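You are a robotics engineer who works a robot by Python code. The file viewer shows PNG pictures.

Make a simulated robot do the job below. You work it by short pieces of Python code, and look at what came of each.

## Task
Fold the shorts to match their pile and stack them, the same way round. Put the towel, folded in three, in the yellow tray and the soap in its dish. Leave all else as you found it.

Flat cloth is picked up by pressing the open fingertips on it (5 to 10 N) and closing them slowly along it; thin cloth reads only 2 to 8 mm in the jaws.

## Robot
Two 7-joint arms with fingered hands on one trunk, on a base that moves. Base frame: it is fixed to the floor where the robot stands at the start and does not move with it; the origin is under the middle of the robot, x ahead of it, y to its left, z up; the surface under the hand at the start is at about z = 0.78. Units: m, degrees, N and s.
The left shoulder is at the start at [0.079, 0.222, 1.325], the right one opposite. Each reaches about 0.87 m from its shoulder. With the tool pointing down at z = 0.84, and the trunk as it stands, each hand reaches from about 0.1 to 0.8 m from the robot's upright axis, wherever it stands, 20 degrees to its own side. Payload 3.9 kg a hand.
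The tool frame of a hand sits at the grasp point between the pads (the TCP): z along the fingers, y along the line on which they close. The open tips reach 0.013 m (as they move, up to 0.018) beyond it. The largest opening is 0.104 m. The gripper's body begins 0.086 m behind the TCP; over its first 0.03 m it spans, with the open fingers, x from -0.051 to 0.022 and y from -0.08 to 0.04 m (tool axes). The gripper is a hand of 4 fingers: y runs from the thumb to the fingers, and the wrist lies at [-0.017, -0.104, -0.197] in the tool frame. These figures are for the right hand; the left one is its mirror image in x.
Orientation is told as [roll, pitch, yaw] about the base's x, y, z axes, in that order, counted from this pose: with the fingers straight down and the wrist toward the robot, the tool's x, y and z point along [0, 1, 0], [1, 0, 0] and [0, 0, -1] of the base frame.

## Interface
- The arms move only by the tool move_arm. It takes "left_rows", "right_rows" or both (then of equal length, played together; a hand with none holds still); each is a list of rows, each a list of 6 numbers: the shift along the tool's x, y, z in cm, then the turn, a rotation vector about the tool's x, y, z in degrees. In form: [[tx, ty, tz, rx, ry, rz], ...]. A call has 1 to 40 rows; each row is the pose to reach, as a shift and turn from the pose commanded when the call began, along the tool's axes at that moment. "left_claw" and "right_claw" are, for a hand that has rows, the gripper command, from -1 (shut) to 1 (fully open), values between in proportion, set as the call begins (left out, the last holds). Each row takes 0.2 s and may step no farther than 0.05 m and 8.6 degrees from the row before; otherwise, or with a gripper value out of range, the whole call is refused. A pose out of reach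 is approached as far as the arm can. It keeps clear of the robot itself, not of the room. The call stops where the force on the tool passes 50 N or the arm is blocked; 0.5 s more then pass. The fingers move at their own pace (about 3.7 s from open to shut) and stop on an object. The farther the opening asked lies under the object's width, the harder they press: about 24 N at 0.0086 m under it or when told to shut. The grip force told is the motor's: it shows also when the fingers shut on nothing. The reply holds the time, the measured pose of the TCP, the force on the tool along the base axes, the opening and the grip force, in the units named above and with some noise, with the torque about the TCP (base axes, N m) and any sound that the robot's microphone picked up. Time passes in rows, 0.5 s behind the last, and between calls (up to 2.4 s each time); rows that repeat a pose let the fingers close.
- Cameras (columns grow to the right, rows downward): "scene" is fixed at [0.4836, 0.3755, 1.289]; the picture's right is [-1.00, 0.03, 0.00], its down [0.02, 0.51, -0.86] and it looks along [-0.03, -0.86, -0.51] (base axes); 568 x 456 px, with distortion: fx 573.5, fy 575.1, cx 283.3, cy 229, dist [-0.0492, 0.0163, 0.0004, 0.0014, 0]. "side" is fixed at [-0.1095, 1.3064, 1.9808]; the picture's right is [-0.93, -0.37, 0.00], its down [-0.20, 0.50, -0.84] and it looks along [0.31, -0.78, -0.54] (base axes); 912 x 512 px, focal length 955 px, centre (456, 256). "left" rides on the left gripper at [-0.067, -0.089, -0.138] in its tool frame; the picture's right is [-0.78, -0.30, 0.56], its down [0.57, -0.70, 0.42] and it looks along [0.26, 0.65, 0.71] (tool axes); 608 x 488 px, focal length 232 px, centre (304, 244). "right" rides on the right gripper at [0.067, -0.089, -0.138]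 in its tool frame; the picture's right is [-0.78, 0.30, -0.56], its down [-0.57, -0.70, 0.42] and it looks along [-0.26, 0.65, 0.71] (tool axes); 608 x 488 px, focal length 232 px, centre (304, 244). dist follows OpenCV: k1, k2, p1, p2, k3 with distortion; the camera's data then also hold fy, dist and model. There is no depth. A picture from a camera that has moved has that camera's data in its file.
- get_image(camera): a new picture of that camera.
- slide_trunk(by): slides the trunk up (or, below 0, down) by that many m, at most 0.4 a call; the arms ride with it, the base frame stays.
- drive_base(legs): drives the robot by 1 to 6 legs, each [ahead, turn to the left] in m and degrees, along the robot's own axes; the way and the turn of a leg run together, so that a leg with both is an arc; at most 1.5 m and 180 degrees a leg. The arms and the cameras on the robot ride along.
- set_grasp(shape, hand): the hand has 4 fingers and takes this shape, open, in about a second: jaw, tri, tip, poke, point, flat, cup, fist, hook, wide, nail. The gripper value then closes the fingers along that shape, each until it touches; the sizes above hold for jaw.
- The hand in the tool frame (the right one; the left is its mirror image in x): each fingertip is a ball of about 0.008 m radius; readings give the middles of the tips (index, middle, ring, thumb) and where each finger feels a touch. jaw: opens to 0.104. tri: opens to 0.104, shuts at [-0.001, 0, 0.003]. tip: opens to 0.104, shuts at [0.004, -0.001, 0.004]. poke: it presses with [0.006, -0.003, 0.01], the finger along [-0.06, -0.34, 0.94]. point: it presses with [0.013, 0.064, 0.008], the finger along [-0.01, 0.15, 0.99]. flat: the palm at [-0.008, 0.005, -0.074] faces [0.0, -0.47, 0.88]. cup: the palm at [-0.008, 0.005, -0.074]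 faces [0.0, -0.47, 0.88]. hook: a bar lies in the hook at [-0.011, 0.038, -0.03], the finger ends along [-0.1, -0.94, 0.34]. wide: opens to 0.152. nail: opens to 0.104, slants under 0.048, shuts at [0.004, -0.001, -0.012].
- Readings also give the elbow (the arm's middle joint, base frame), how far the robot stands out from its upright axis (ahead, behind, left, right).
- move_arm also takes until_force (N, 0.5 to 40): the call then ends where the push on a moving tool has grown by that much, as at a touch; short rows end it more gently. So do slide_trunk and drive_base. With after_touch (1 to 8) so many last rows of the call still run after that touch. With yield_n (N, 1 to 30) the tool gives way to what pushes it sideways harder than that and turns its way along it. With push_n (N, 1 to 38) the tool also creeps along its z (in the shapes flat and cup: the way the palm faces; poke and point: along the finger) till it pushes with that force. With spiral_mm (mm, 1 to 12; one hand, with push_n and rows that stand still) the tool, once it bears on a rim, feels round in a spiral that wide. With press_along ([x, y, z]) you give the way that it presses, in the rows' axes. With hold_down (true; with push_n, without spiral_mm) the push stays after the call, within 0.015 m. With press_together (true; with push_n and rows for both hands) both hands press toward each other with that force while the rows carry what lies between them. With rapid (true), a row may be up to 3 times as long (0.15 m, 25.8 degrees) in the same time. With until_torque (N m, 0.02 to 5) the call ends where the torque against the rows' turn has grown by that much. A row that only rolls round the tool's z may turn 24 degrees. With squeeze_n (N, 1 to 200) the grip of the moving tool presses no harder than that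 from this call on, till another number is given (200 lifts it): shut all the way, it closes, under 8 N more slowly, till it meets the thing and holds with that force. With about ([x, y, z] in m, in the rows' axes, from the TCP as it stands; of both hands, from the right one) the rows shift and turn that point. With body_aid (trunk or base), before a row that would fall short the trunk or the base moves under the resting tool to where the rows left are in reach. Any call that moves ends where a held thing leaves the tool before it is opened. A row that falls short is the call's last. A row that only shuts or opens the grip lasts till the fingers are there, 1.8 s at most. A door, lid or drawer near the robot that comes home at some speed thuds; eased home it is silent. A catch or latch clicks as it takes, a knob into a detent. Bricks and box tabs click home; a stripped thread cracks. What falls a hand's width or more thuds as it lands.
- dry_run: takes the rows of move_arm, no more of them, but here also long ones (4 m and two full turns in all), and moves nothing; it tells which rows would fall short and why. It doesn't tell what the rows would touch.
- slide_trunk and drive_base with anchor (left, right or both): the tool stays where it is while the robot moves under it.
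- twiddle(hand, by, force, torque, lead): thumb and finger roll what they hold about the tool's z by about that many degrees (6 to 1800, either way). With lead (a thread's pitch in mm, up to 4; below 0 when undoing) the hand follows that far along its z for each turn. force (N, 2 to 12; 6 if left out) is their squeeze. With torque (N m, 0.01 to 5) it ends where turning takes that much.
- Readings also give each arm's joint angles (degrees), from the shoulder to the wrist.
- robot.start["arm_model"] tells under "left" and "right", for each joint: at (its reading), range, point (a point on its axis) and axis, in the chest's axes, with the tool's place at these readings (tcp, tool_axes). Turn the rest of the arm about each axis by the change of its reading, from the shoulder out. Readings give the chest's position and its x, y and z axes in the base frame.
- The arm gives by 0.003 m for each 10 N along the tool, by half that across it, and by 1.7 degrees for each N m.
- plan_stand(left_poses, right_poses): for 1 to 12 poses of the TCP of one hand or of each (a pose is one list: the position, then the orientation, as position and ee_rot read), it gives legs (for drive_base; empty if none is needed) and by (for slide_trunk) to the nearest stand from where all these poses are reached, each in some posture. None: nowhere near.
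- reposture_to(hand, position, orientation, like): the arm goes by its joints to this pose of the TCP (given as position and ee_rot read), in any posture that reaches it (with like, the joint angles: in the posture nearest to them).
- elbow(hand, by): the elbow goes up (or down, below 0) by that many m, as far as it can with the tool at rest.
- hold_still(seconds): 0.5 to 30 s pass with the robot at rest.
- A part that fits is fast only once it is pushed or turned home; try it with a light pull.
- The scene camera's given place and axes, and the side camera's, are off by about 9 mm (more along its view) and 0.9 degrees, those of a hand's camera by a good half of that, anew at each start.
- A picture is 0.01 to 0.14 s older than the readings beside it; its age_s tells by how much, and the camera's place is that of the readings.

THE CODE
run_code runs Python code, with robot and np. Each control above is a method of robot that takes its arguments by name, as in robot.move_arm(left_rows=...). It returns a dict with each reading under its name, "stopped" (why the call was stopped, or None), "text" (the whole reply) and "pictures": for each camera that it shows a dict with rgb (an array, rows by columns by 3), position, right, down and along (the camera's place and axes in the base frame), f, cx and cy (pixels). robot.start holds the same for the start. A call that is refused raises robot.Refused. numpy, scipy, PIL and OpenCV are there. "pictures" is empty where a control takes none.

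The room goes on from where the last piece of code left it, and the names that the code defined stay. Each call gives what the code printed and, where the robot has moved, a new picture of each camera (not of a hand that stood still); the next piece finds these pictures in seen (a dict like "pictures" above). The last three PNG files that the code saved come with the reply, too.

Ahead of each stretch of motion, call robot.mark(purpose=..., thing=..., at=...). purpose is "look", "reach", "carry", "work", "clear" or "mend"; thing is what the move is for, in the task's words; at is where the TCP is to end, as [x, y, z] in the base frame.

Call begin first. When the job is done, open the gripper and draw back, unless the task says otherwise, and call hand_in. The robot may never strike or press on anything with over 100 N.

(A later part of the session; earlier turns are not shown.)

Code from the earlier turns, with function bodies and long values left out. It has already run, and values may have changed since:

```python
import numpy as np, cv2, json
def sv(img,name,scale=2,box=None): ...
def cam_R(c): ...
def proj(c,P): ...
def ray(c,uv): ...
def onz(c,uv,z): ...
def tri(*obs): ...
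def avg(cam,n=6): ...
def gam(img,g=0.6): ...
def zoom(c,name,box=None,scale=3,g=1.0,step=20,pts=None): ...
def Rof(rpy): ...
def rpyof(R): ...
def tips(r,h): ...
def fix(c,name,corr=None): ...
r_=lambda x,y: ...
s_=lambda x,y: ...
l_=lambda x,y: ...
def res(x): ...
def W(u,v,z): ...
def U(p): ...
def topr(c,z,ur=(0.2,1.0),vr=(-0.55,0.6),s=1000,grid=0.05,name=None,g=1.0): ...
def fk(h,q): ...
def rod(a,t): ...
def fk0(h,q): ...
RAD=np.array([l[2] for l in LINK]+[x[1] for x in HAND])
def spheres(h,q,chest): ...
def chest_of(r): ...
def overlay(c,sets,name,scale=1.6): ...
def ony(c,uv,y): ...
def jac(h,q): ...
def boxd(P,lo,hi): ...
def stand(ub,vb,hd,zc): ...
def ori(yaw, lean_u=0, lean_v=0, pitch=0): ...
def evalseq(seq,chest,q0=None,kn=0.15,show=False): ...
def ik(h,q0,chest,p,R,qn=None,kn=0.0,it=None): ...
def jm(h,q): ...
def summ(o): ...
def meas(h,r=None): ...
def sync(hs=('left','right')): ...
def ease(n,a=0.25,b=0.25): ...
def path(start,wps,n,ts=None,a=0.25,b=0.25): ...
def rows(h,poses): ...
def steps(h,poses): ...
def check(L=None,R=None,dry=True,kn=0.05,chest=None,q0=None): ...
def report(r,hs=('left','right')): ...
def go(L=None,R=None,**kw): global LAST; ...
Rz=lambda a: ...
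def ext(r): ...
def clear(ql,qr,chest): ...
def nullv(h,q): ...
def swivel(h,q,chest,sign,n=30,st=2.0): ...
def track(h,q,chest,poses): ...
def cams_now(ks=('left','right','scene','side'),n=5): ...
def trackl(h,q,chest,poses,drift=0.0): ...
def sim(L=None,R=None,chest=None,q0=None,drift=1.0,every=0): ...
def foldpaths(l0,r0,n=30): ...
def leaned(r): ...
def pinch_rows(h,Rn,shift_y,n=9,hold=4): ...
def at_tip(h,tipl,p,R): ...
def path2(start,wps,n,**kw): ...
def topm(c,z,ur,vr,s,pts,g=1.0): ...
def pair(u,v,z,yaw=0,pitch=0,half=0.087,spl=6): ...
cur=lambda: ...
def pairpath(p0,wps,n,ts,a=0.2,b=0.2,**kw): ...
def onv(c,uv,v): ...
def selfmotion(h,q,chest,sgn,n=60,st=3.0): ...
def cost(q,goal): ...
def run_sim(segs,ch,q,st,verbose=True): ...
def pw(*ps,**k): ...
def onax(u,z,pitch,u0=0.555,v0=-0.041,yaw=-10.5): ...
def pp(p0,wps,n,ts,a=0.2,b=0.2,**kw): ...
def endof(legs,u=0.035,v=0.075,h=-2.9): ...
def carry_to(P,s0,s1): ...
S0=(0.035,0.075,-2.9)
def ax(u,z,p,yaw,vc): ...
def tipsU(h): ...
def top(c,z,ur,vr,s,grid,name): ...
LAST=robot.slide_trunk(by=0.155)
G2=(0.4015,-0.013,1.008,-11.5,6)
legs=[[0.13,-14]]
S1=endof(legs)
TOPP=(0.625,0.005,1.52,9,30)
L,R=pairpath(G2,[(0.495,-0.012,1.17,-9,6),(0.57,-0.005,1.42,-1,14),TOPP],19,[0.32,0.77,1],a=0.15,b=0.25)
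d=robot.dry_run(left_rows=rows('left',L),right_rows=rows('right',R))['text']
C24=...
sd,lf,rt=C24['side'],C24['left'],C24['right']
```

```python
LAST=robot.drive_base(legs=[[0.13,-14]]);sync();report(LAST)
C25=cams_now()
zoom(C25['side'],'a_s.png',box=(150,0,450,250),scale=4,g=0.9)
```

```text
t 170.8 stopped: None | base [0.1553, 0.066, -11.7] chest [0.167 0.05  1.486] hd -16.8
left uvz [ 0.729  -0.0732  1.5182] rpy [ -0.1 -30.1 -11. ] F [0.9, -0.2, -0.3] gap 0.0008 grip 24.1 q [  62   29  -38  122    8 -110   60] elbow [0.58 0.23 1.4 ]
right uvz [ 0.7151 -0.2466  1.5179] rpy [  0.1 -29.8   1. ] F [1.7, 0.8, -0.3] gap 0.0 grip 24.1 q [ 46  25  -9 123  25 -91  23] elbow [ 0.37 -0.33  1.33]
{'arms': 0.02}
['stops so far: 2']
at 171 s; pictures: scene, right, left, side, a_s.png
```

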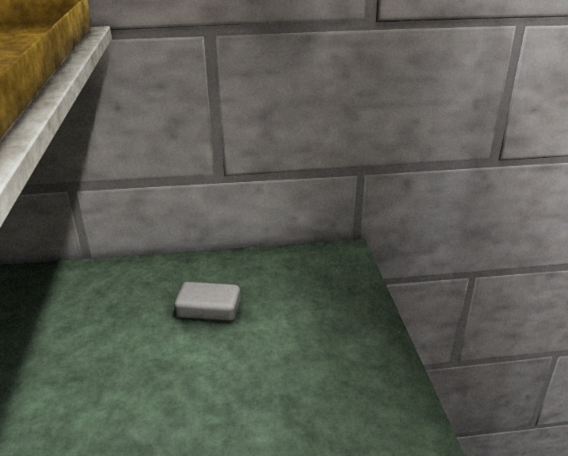

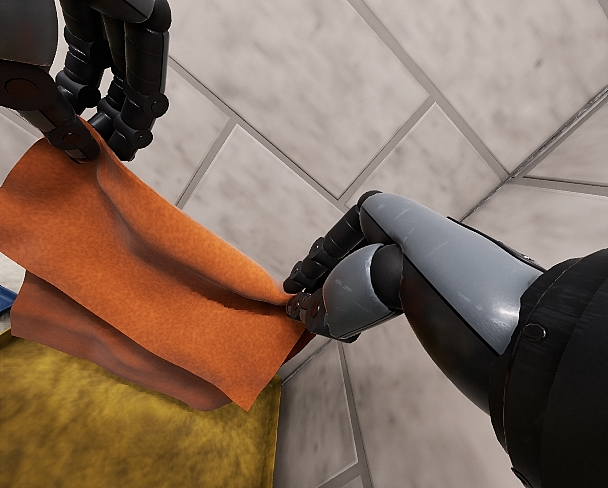

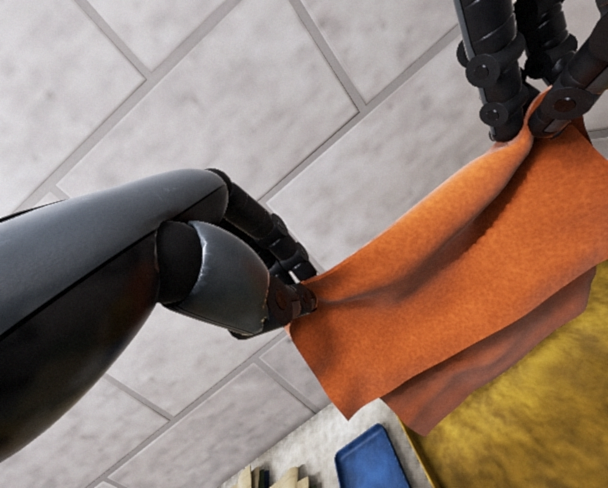

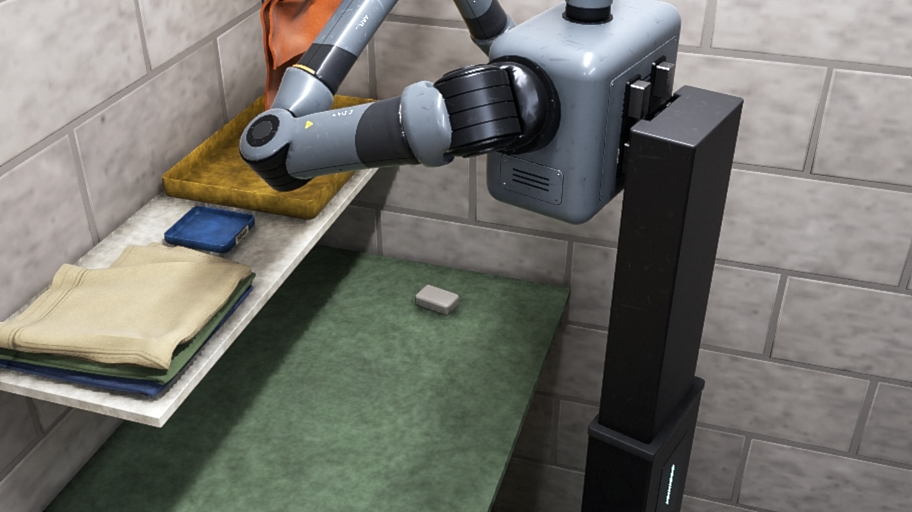

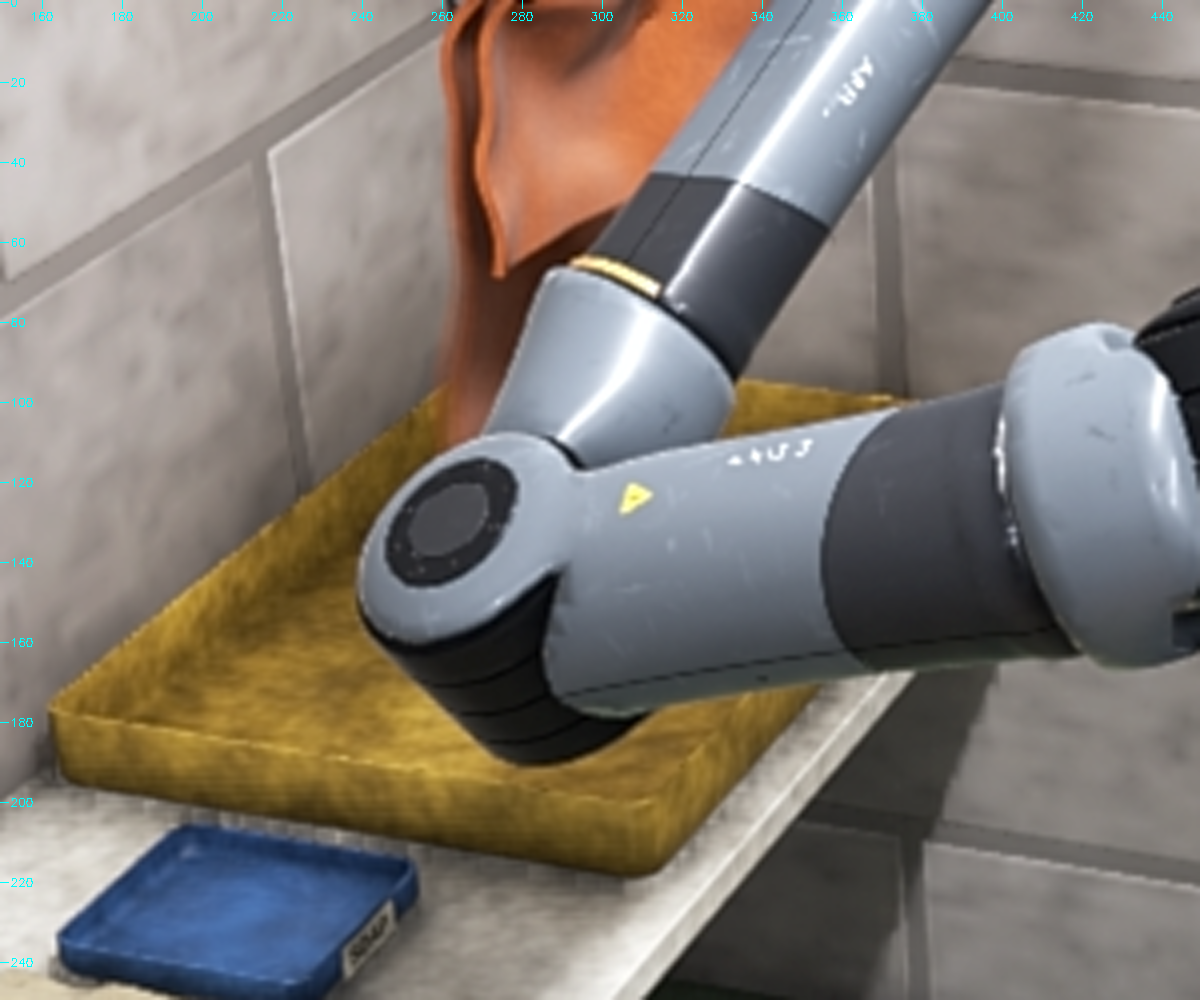

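```python
C25=cams_now()
rim=[W(u,v,1.178) for u in np.linspace(0.667,0.96,7) for v in(-0.012,-0.455)]+[W(u,v,1.178) for v in np.linspace(-0.455,-0.012,9) for u in(0.667,0.96)]
dish=[W(0.873,0.14,1.158),W(0.873,0.033,1.158),W(0.755,0.033,1.158),W(0.755,0.14,1.158)]
zoom(C25['left'],'a_l.png',box=(220,200,608,488),scale=3,g=0.8,pts=rim+dish)
zoom(C25['right'],'a_r.png',box=(0,200,380,488),scale=3,g=0.8,pts=rim+dish)
zoom(C25['side'],'a_s.png',box=(150,0,450,250),scale=4,g=0.9)
```

```text
at 174 s; pictures: a_l.png, a_r.png, a_s.png
```

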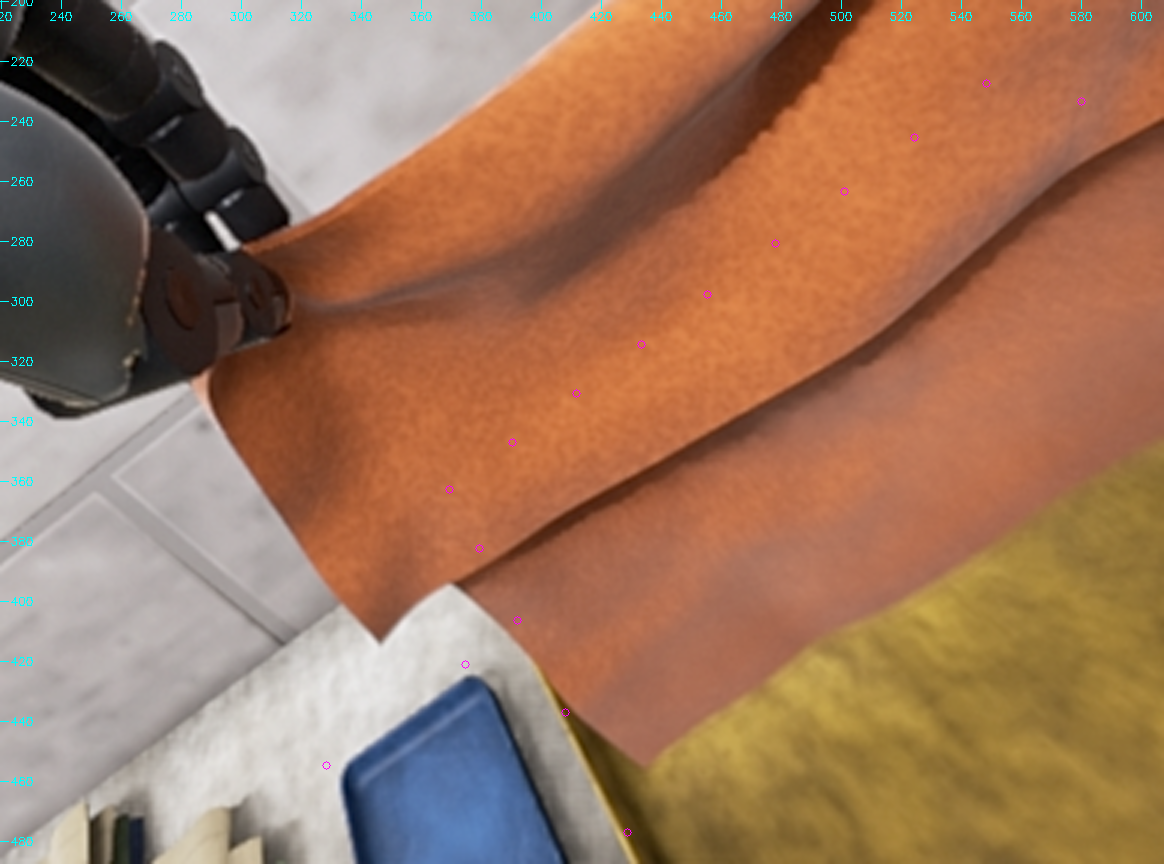

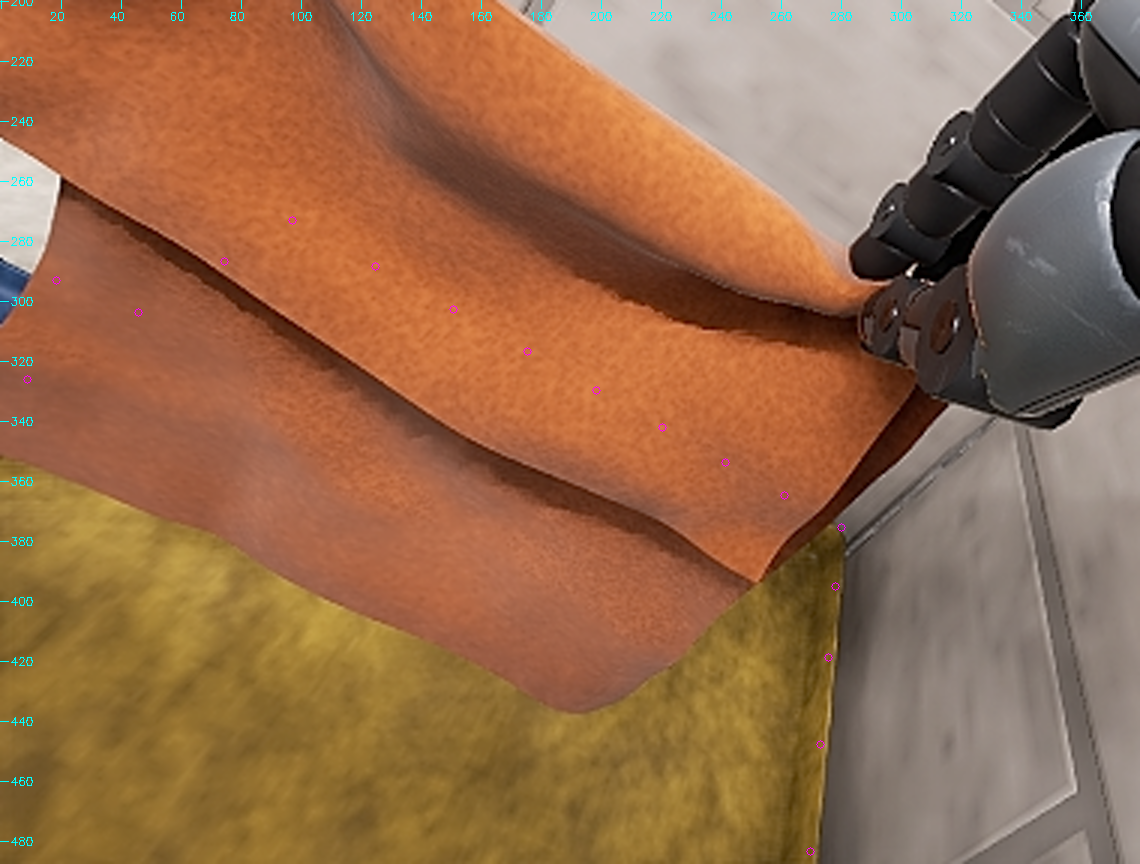

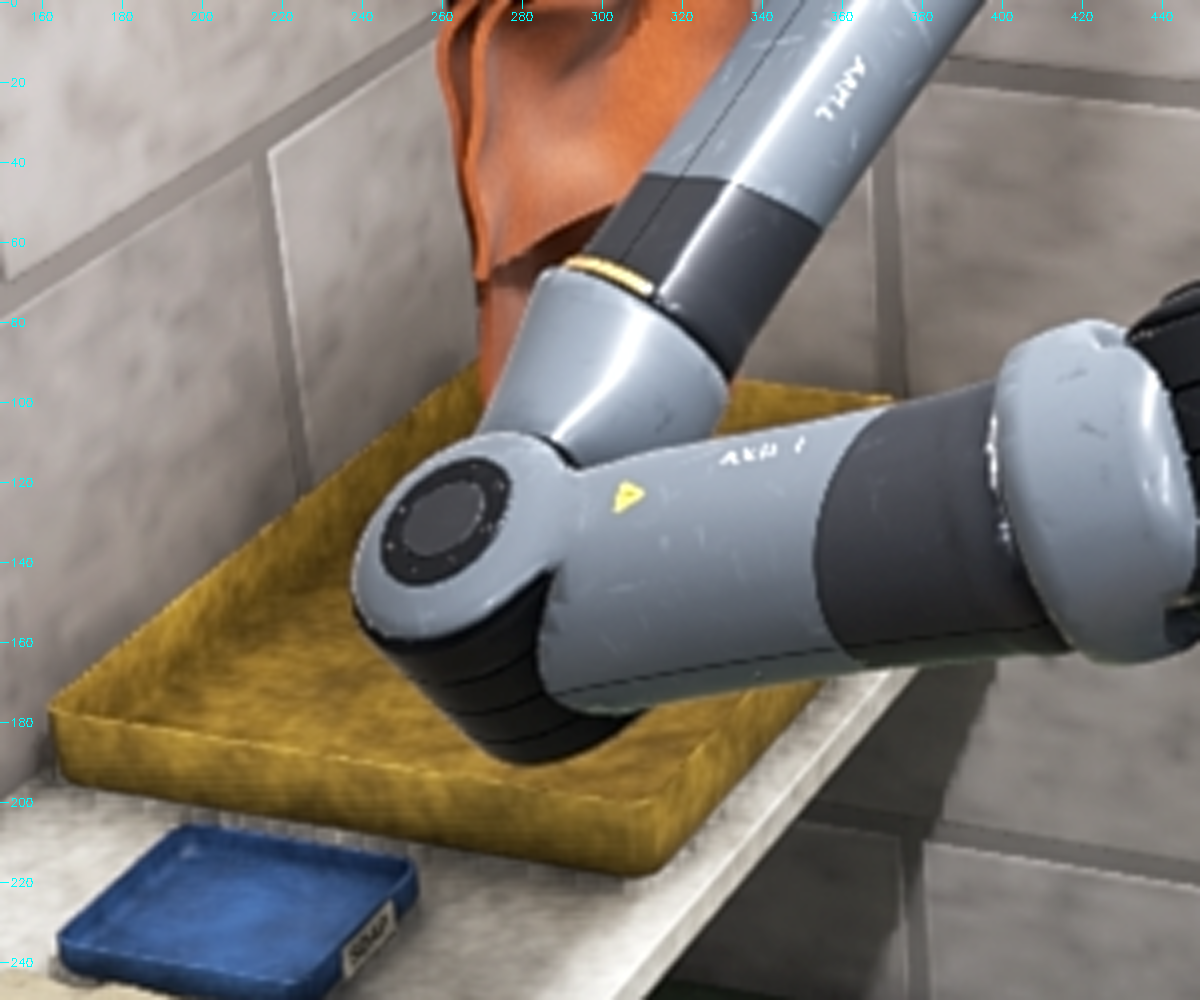

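```python
PW=(0.722,-0.160,1.518,-5,30)
yaw=-2;vc=-0.185
TURN=ax(0.875,1.279,20,yaw,vc)
wps=[ax(0.722,1.445,28,yaw,vc),ax(0.745,1.405,26,yaw,vc),ax(0.80,1.352,23,yaw,vc),TURN]
L,R=pairpath(PW,wps,18,[0.28,0.44,0.68,1],a=0.2,b=0.25);print(steps('left',L),steps('right',R));q2=sim(L,R,drift=1.0,every=3)
END=ax(0.761,1.176,26,yaw,vc)
wb=[ax(0.864,1.268,20,yaw,vc),ax(0.843,1.258,21,yaw,vc),ax(0.818,1.243,22,yaw,vc),ax(0.793,1.219,24,yaw,vc),ax(0.773,1.196,25,yaw,vc),END]
L2,R2=pp(TURN,wb,12,[0.11,0.26,0.45,0.67,0.86,1]);q3=sim(L2,R2,q0=q2,drift=1.0,every=4)
d=robot.dry_run(left_rows=rows('left',L),right_rows=rows('right',R))['text'];print(d[:200])
```

```text
(np.float64(0.0218), np.float64(0.9)) (np.float64(0.0218), np.float64(0.9))
0 [  62   30  -39  122    8 -109   61] [ 45  26  -9 123  26 -90  23] e 0.000 0.000 {'arms': 0.02}
3 [  60   29  -46  121    5 -109   67] [ 38  27  -8 124  29 -84  19] e 0.000 0.000 {'arms': 0.019}
6 [  56   31  -50  119    4 -105   71] [ 33  28 -11 121  28 -78  18] e 0.000 0.000 {'arms': 0.018}
9 [ 54  33 -51 112   5 -95  72] [ 35  27 -15 111  27 -72  17] e 0.000 0.000 {'arms': 0.018}
12 [ 54  33 -53 102   7 -86  73] [ 39  26 -20  98  26 -64  16] e 0.000 0.000 {'arms': 0.017}
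15 [ 55  32 -55  91   8 -77  73] [ 43  24 -24  84  27 -57  15] e 0.000 0.000 {'arms': 0.016, 'Lwall': 0.044}
err 0.000 0.000 margin 5 20 {'arms': (0.016, 17), 'Lwall': (0.033, 17), 'Rwall': (0.04, 17)} [ 55  31 -56  88   9 -74  74] [ 45  23 -25  81  28 -55  15]
0 [ 55  32 -56  89   8 -74  74] [ 44  24 -25  81  27 -54  15] e 0.000 0.000 {'arms': 0.016, 'Lwall': 0.036, 'Rwall': 0.042}
4 [ 50  33 -60  97   2 -78  80] [ 33  27 -25  94  23 -53  18] e 0.000 0.000 {'arms': 0.017}
8 [ 44  34 -66 101  -8 -79  88] [ 21  29 -26 102  18 -46  21] e 0.000 0.000 {'arms': 0.018}
err 0.000 0.000 margin 35 41 {'arms': (0.016, 0), 'Lshelf': (0.033, 11), 'Lwall': (0.036, 0), 'Rshelf': (0.033, 11), 'Rwall': (0.042, 0)} [ 42  33 -70 101 -13 -79  92] [ 16  29 -27 103  14 -41  22]
every row is in reach
left fingertips at the last pose, as now bent (base frame): [[0.889, -0.027, 1.282], [0.891, -0.008, 1.281], [0.884, 0.011, 1.283], [0.873, -0.018, 1.277]]
right fingertips at th
at 176 s; pictures: scene, right, left, side
```

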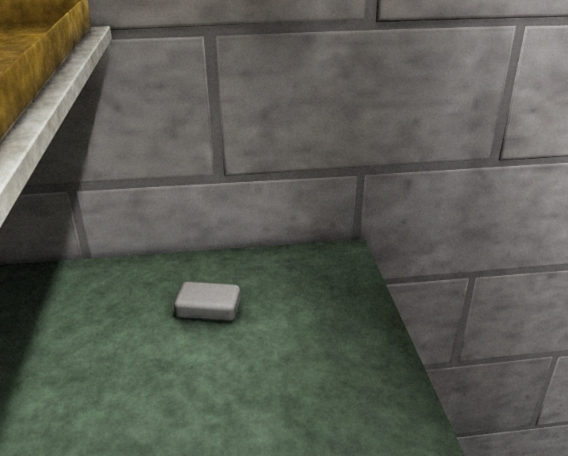

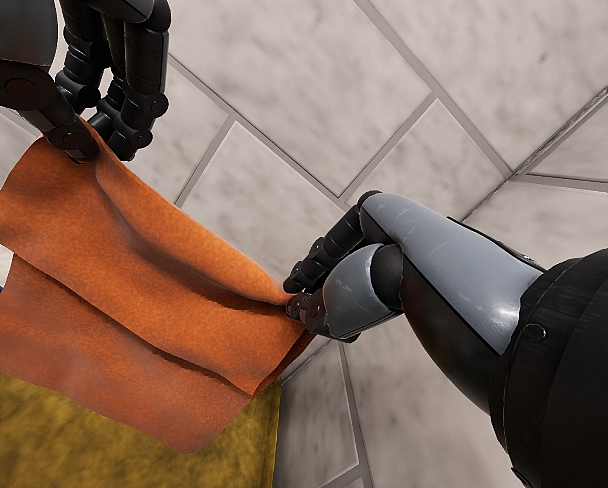

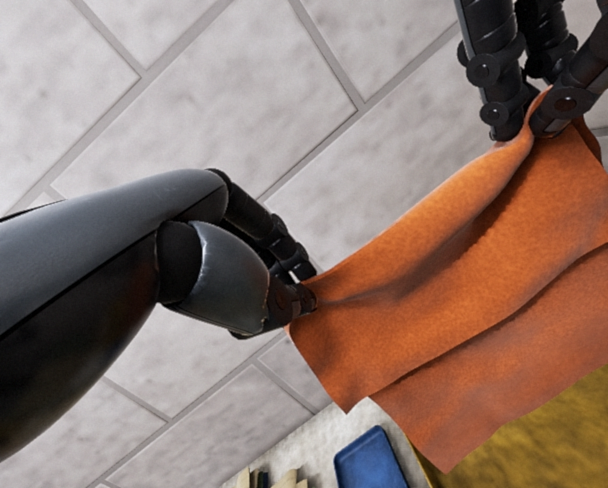

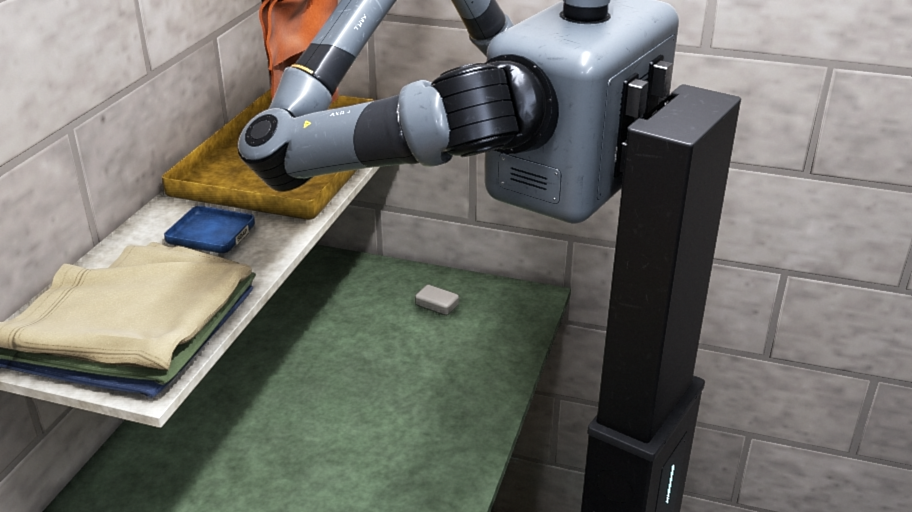

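```python
for qq in(q2,q3):
    Pu=U(spheres('left',qq[0],chest_of(LAST))[0]);print('pile',(boxd(Pu,(0.66,0.19,1.14),(0.97,0.53,1.21))-RAD).min().round(3),'rim',(boxd(Pu,(0.664,-0.455,1.14),(0.67,-0.01,1.18))-RAD).min().round(3))
    Pu=U(spheres('right',qq[1],chest_of(LAST))[0]);print('rimR',(boxd(Pu,(0.664,-0.455,1.14),(0.67,-0.01,1.18))-RAD).min().round(3),'side wall',(Pu[:,1]+0.478-RAD).min().round(3))
robot.mark(purpose='work',thing='towel',at=[float(x) for x in W(*END[:3])])
r=go(L,R);PW=TURN
C26=cams_now()
zoom(C26['side'],'a_s.png',box=(140,0,440,250),scale=4,g=0.9)
```

```text
pile 0.101 rim 0.142
rimR 0.163 side wall 0.089
pile 0.076 rim 0.024
rimR 0.02 side wall 0.076
t 180.3 stopped: None | base [0.155, 0.066, -11.7] chest [0.162 0.053 1.486] hd -16.8
left uvz [ 0.8737 -0.0975  1.282 ] rpy [ -0.1 -20.1  -8. ] F [0.5, -0.1, -0.1] gap 0.0006 grip 23.7 q [ 52  27 -50  87   5 -75  68] elbow [0.56 0.24 1.35]
right uvz [ 0.8673 -0.2709  1.2826] rpy [ -0.1 -20.3   4. ] F [1.0, 0.5, -0.1] gap 0.0 grip 24.6 q [ 44  18 -19  80  24 -57  10] elbow [ 0.37 -0.3   1.31]
{'arms': 0.016, 'Lwall': 0.038, 'Rwall': 0.045}
["left joints allow a turn about the tool's z of: [130.0, -40.0]", "right joints allow a turn about the tool's z of: [20.0, -70.0]", 'stops so far: 2']
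at 181 s; pictures: scene, right, left, side, a_s.png
```

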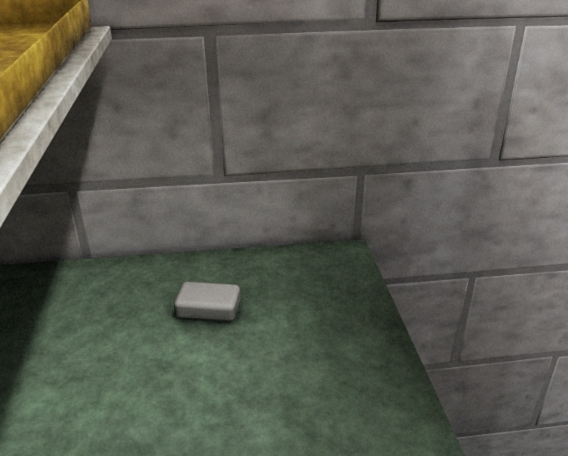

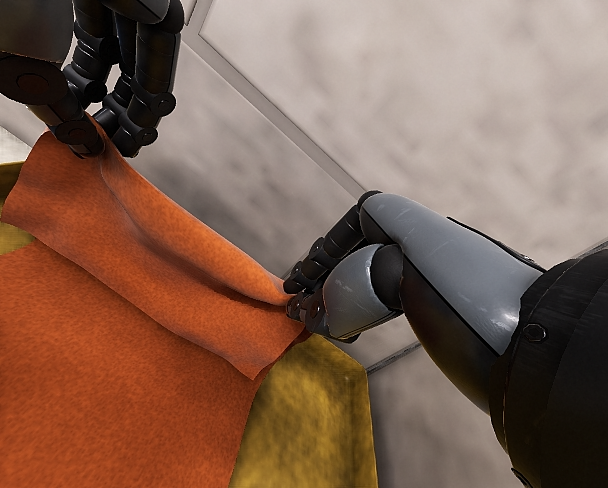

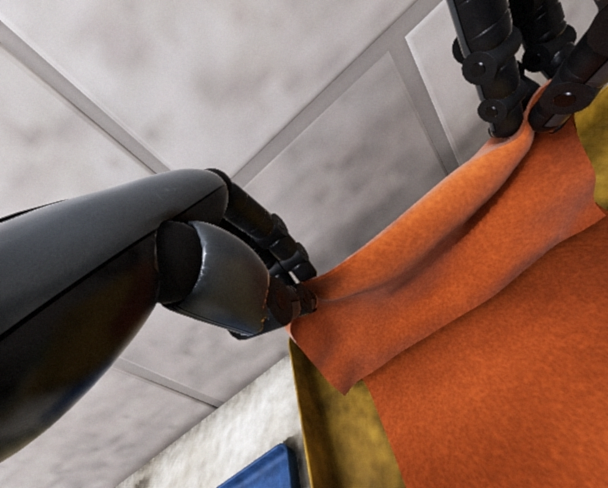

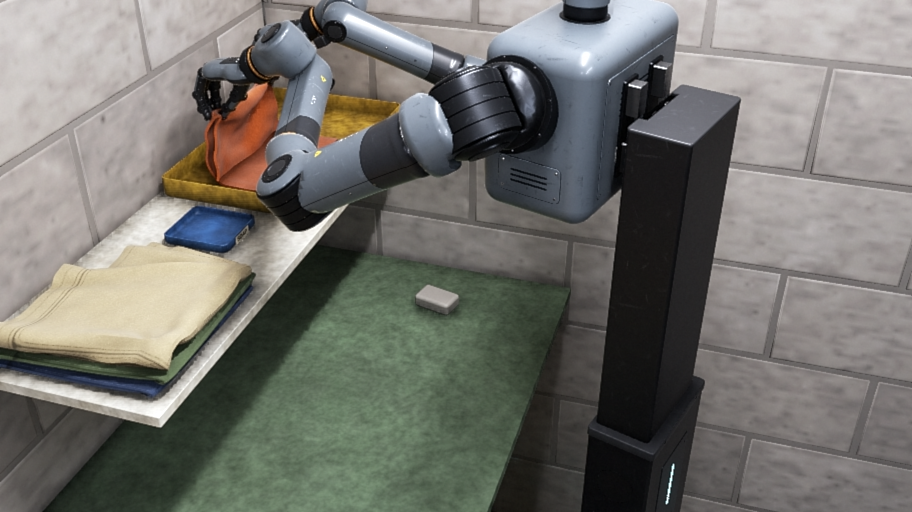

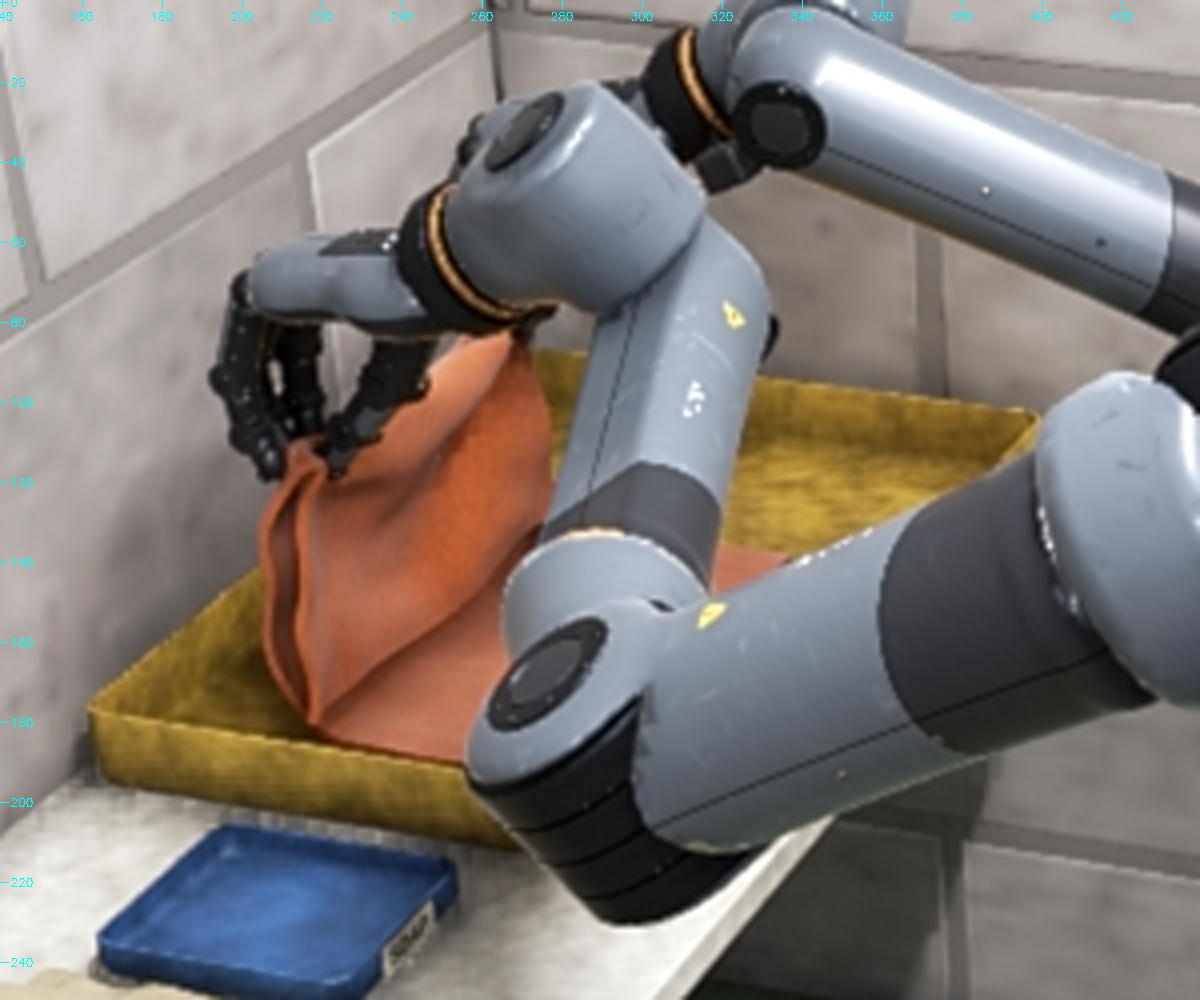

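```python
C26=cams_now()
sd,lf,rt=C26['side'],C26['left'],C26['right']
for n,obs in [('flapL',[(sd,(217.5,180.5)),(lf,(343,396))]),('flapL2',[(rt,(1,220)),(lf,(343,396))]),('flapR',[(sd,(275,131)),(rt,(252,380))]),('flapR2',[(lf,(607,213)),(rt,(252,380))])]:
    p,e=tri(*obs);print(n,U(p).round(3),e)
print(U(onz(sd,(337,138),1.148)),U(onz(sd,(320,136),1.148)),U(onz(sd,(255,190),1.148)))
print(U(onz(rt,(230,487),1.148)),U(onz(lf,(408,487),1.148)))
zoom(lf,'a_l.png',box=(260,80,608,488),scale=3,g=0.7)
zoom(rt,'a_r.png',box=(0,80,400,488),scale=3,g=0.7)
zoom(sd,'a_s.png',box=(190,90,370,210),scale=7,g=0.8,step=10)
```

```text
flapL [ 0.871 -0.049  1.163] [0.0023, 0.0023]
flapL2 [ 0.877 -0.044  1.15 ] [0.0006, 0.0006]
flapR [ 0.882 -0.311  1.144] [0.0056, 0.0056]
flapR2 [ 0.861 -0.301  1.17 ] [0.001, 0.001]
[ 0.75067467 -0.3142478   1.148     ] [ 0.78740896 -0.31245874  1.148     ] [ 0.80626715 -0.06259869  1.148     ]
[ 0.79396668 -0.32138823  1.148     ] [ 0.80160057 -0.06684513  1.148     ]
at 181 s; pictures: a_l.png, a_r.png, a_s.png
```

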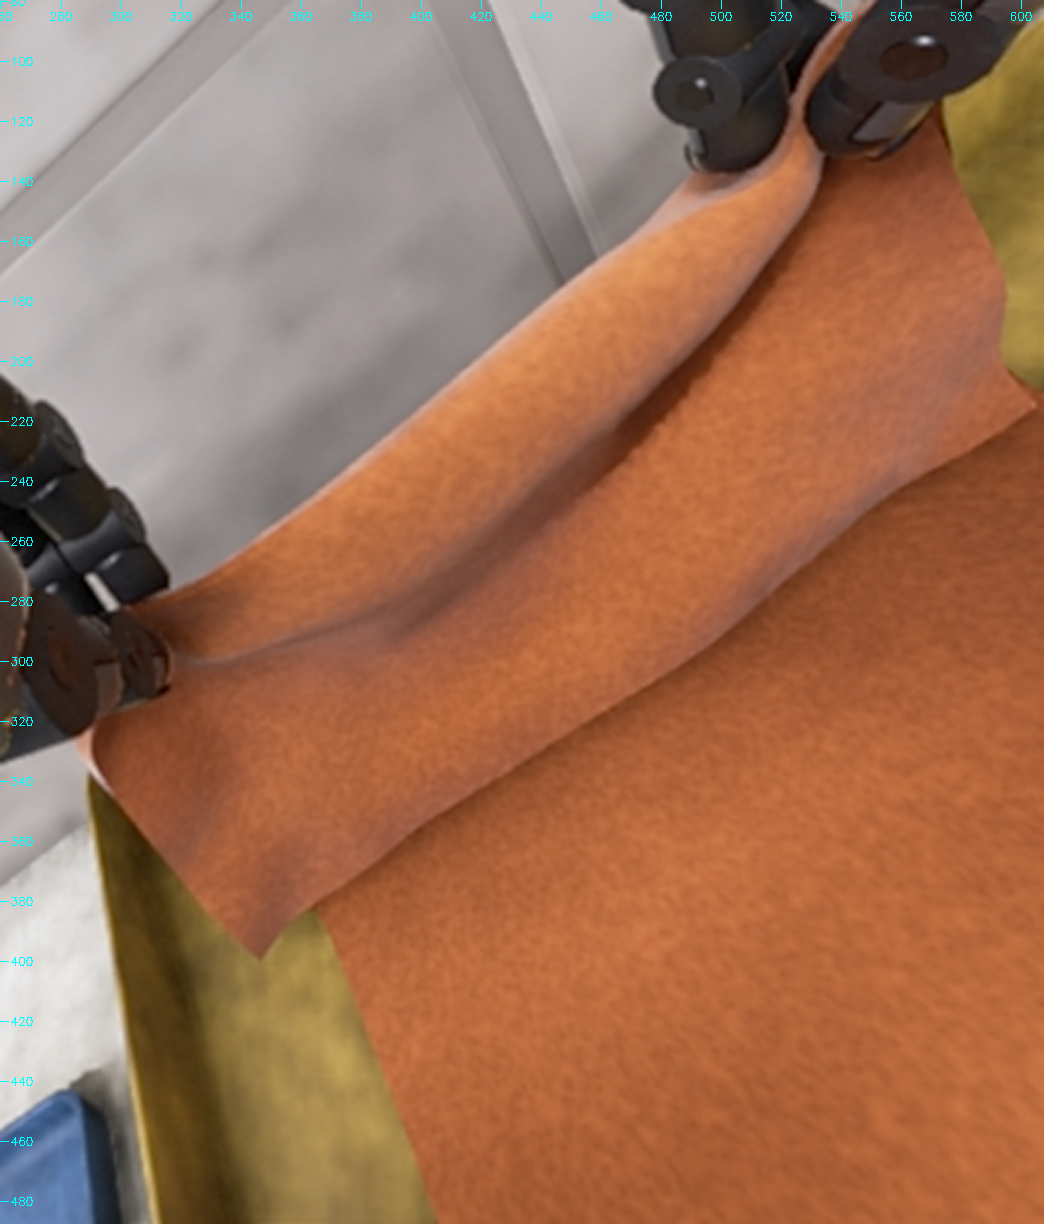

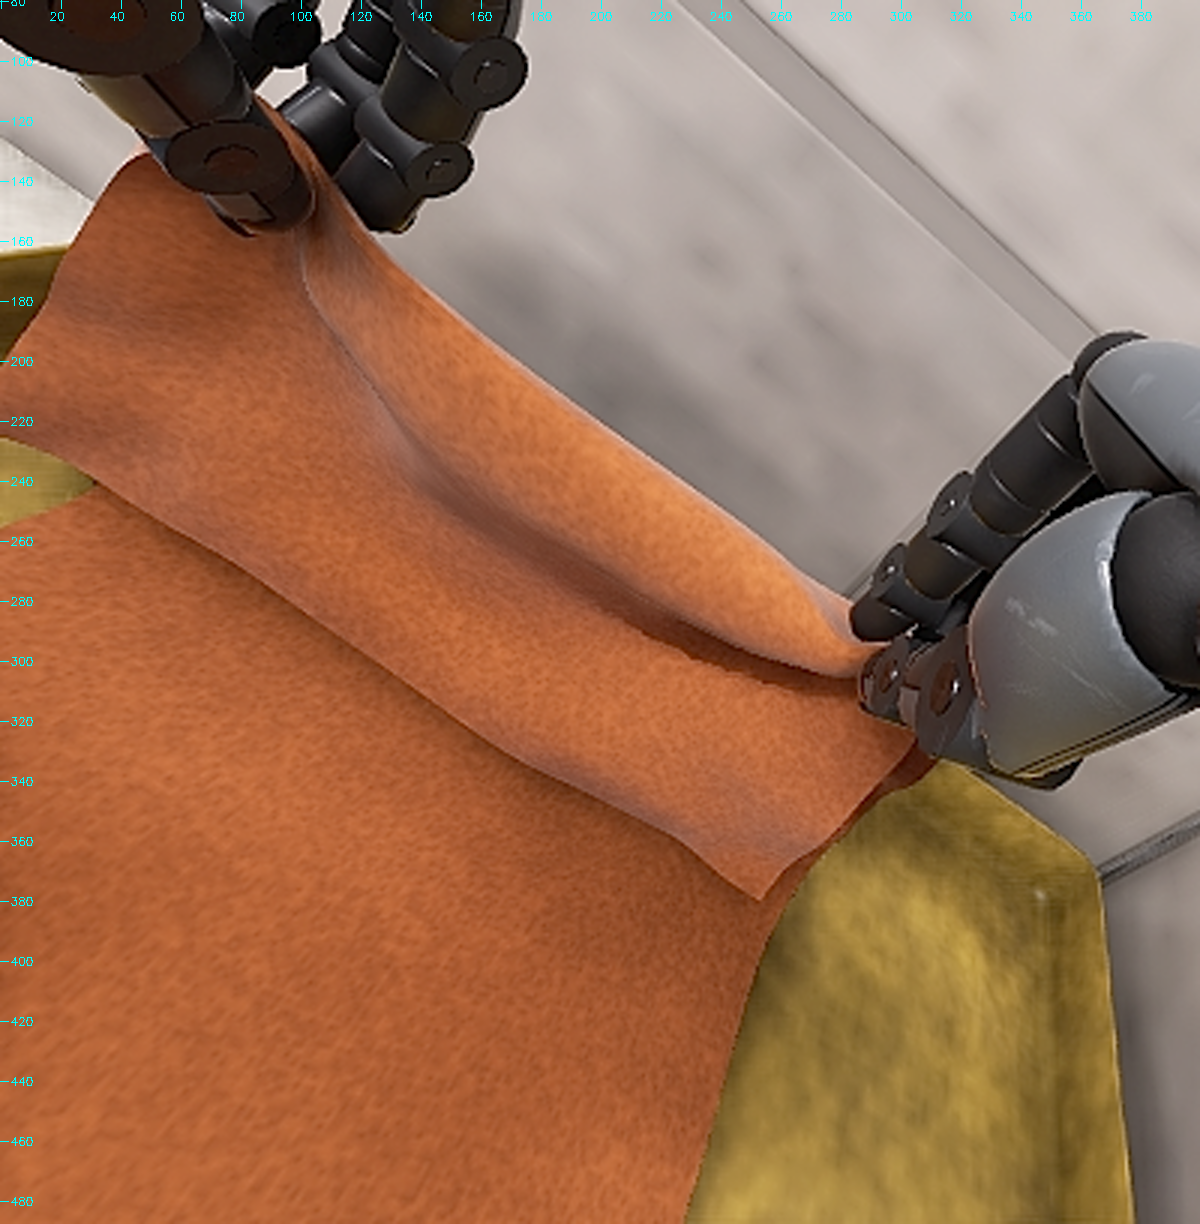

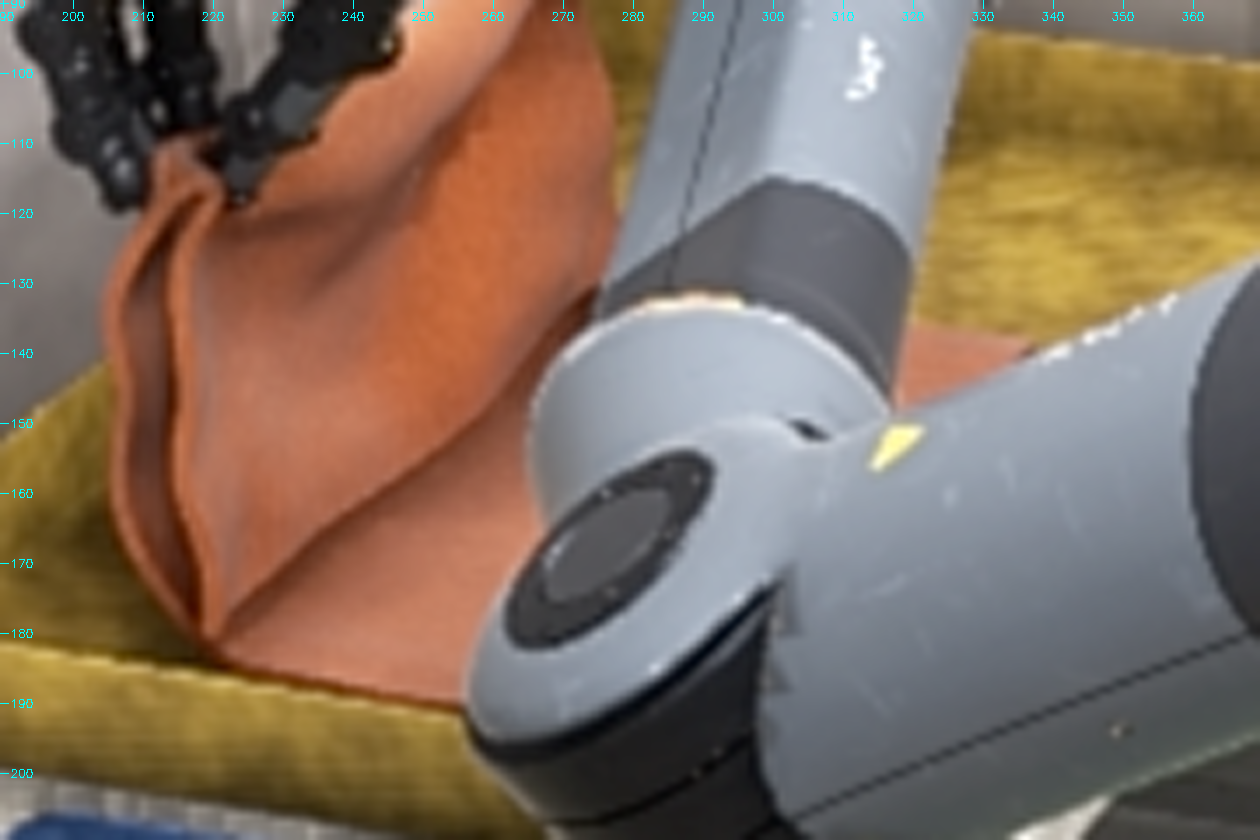

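```python
sync()
PW=(0.8705,-0.1842,1.2823,-2,20.2)
vc=-0.1835
END=ax(0.756,1.176,26,yaw,vc)
wb=[ax(0.858,1.269,20,yaw,vc),ax(0.838,1.259,21,yaw,vc),ax(0.813,1.243,22,yaw,vc),ax(0.788,1.219,24,yaw,vc),ax(0.768,1.196,25,yaw,vc),END]
L,R=pairpath(PW,wb,13,[0.11,0.25,0.44,0.66,0.85,1],a=0.2,b=0.25);q3=sim(L,R,drift=1.0)
for i,h in enumerate(('left','right')):
    Pu=U(spheres(h,q3[i],chest_of(LAST))[0]);dd=(boxd(Pu,(0.664,-0.455,1.14),(0.67,-0.01,1.18))-RAD);print(h,'rim',dd.min().round(3),dd.argmin())
d=robot.dry_run(left_rows=rows('left',L),right_rows=rows('right',R))['text'];print(d[:200])
if d.startswith('every row'):
    r=go(L,R);PW=END
    C27=cams_now()
    zoom(C27['side'],'a_s.png',box=(170,70,410,240),scale=5,g=0.8,step=10)
```

```text
err 0.000 0.000 margin 36 41 {'arms': (0.016, 0), 'Lshelf': (0.033, 12), 'Lwall': (0.04, 0), 'Rshelf': (0.033, 12), 'Rwall': (0.047, 0)} [ 37  30 -65 100 -17 -78  87] [ 14  24 -23 102  15 -43  15]
left rim 0.021 16
right rim 0.016 16
every row is in reach
left fingertips at the last pose, as now bent (base frame): [[0.775, -0.035, 1.177], [0.776, -0.016, 1.176], [0.77, 0.004, 1.177], [0.759, -0.025, 1.17]]
right fingertips at the 
t 184.0 stopped: None | base [0.155, 0.066, -11.7] chest [0.162 0.053 1.486] hd -16.8
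left uvz [ 0.7592 -0.0939  1.1759] rpy [ -0.  -25.8  -7.8] F [0.8, 0.0, 0.0] gap 0.0006 grip 23.5 q [ 35  28 -62  99 -18 -78  85] elbow [0.5  0.28 1.28]
right uvz [ 0.7524 -0.2681  1.1758] rpy [ -0.2 -26.    4. ] F [1.3, 0.8, 0.0] gap 0.0 grip 24.0 q [ 13  20 -20 102  15 -44  10] elbow [ 0.23 -0.29  1.22]
{'arms': 0.018, 'Lshelf': 0.033, 'Rshelf': 0.033}
["left joints allow a turn about the tool's z of: [100.0, -50.0]", "right joints allow a turn about the tool's z of: [20.0, -220.0]", 'stops so far: 2']
at 184 s; pictures: scene, right, left, side, a_s.png
```

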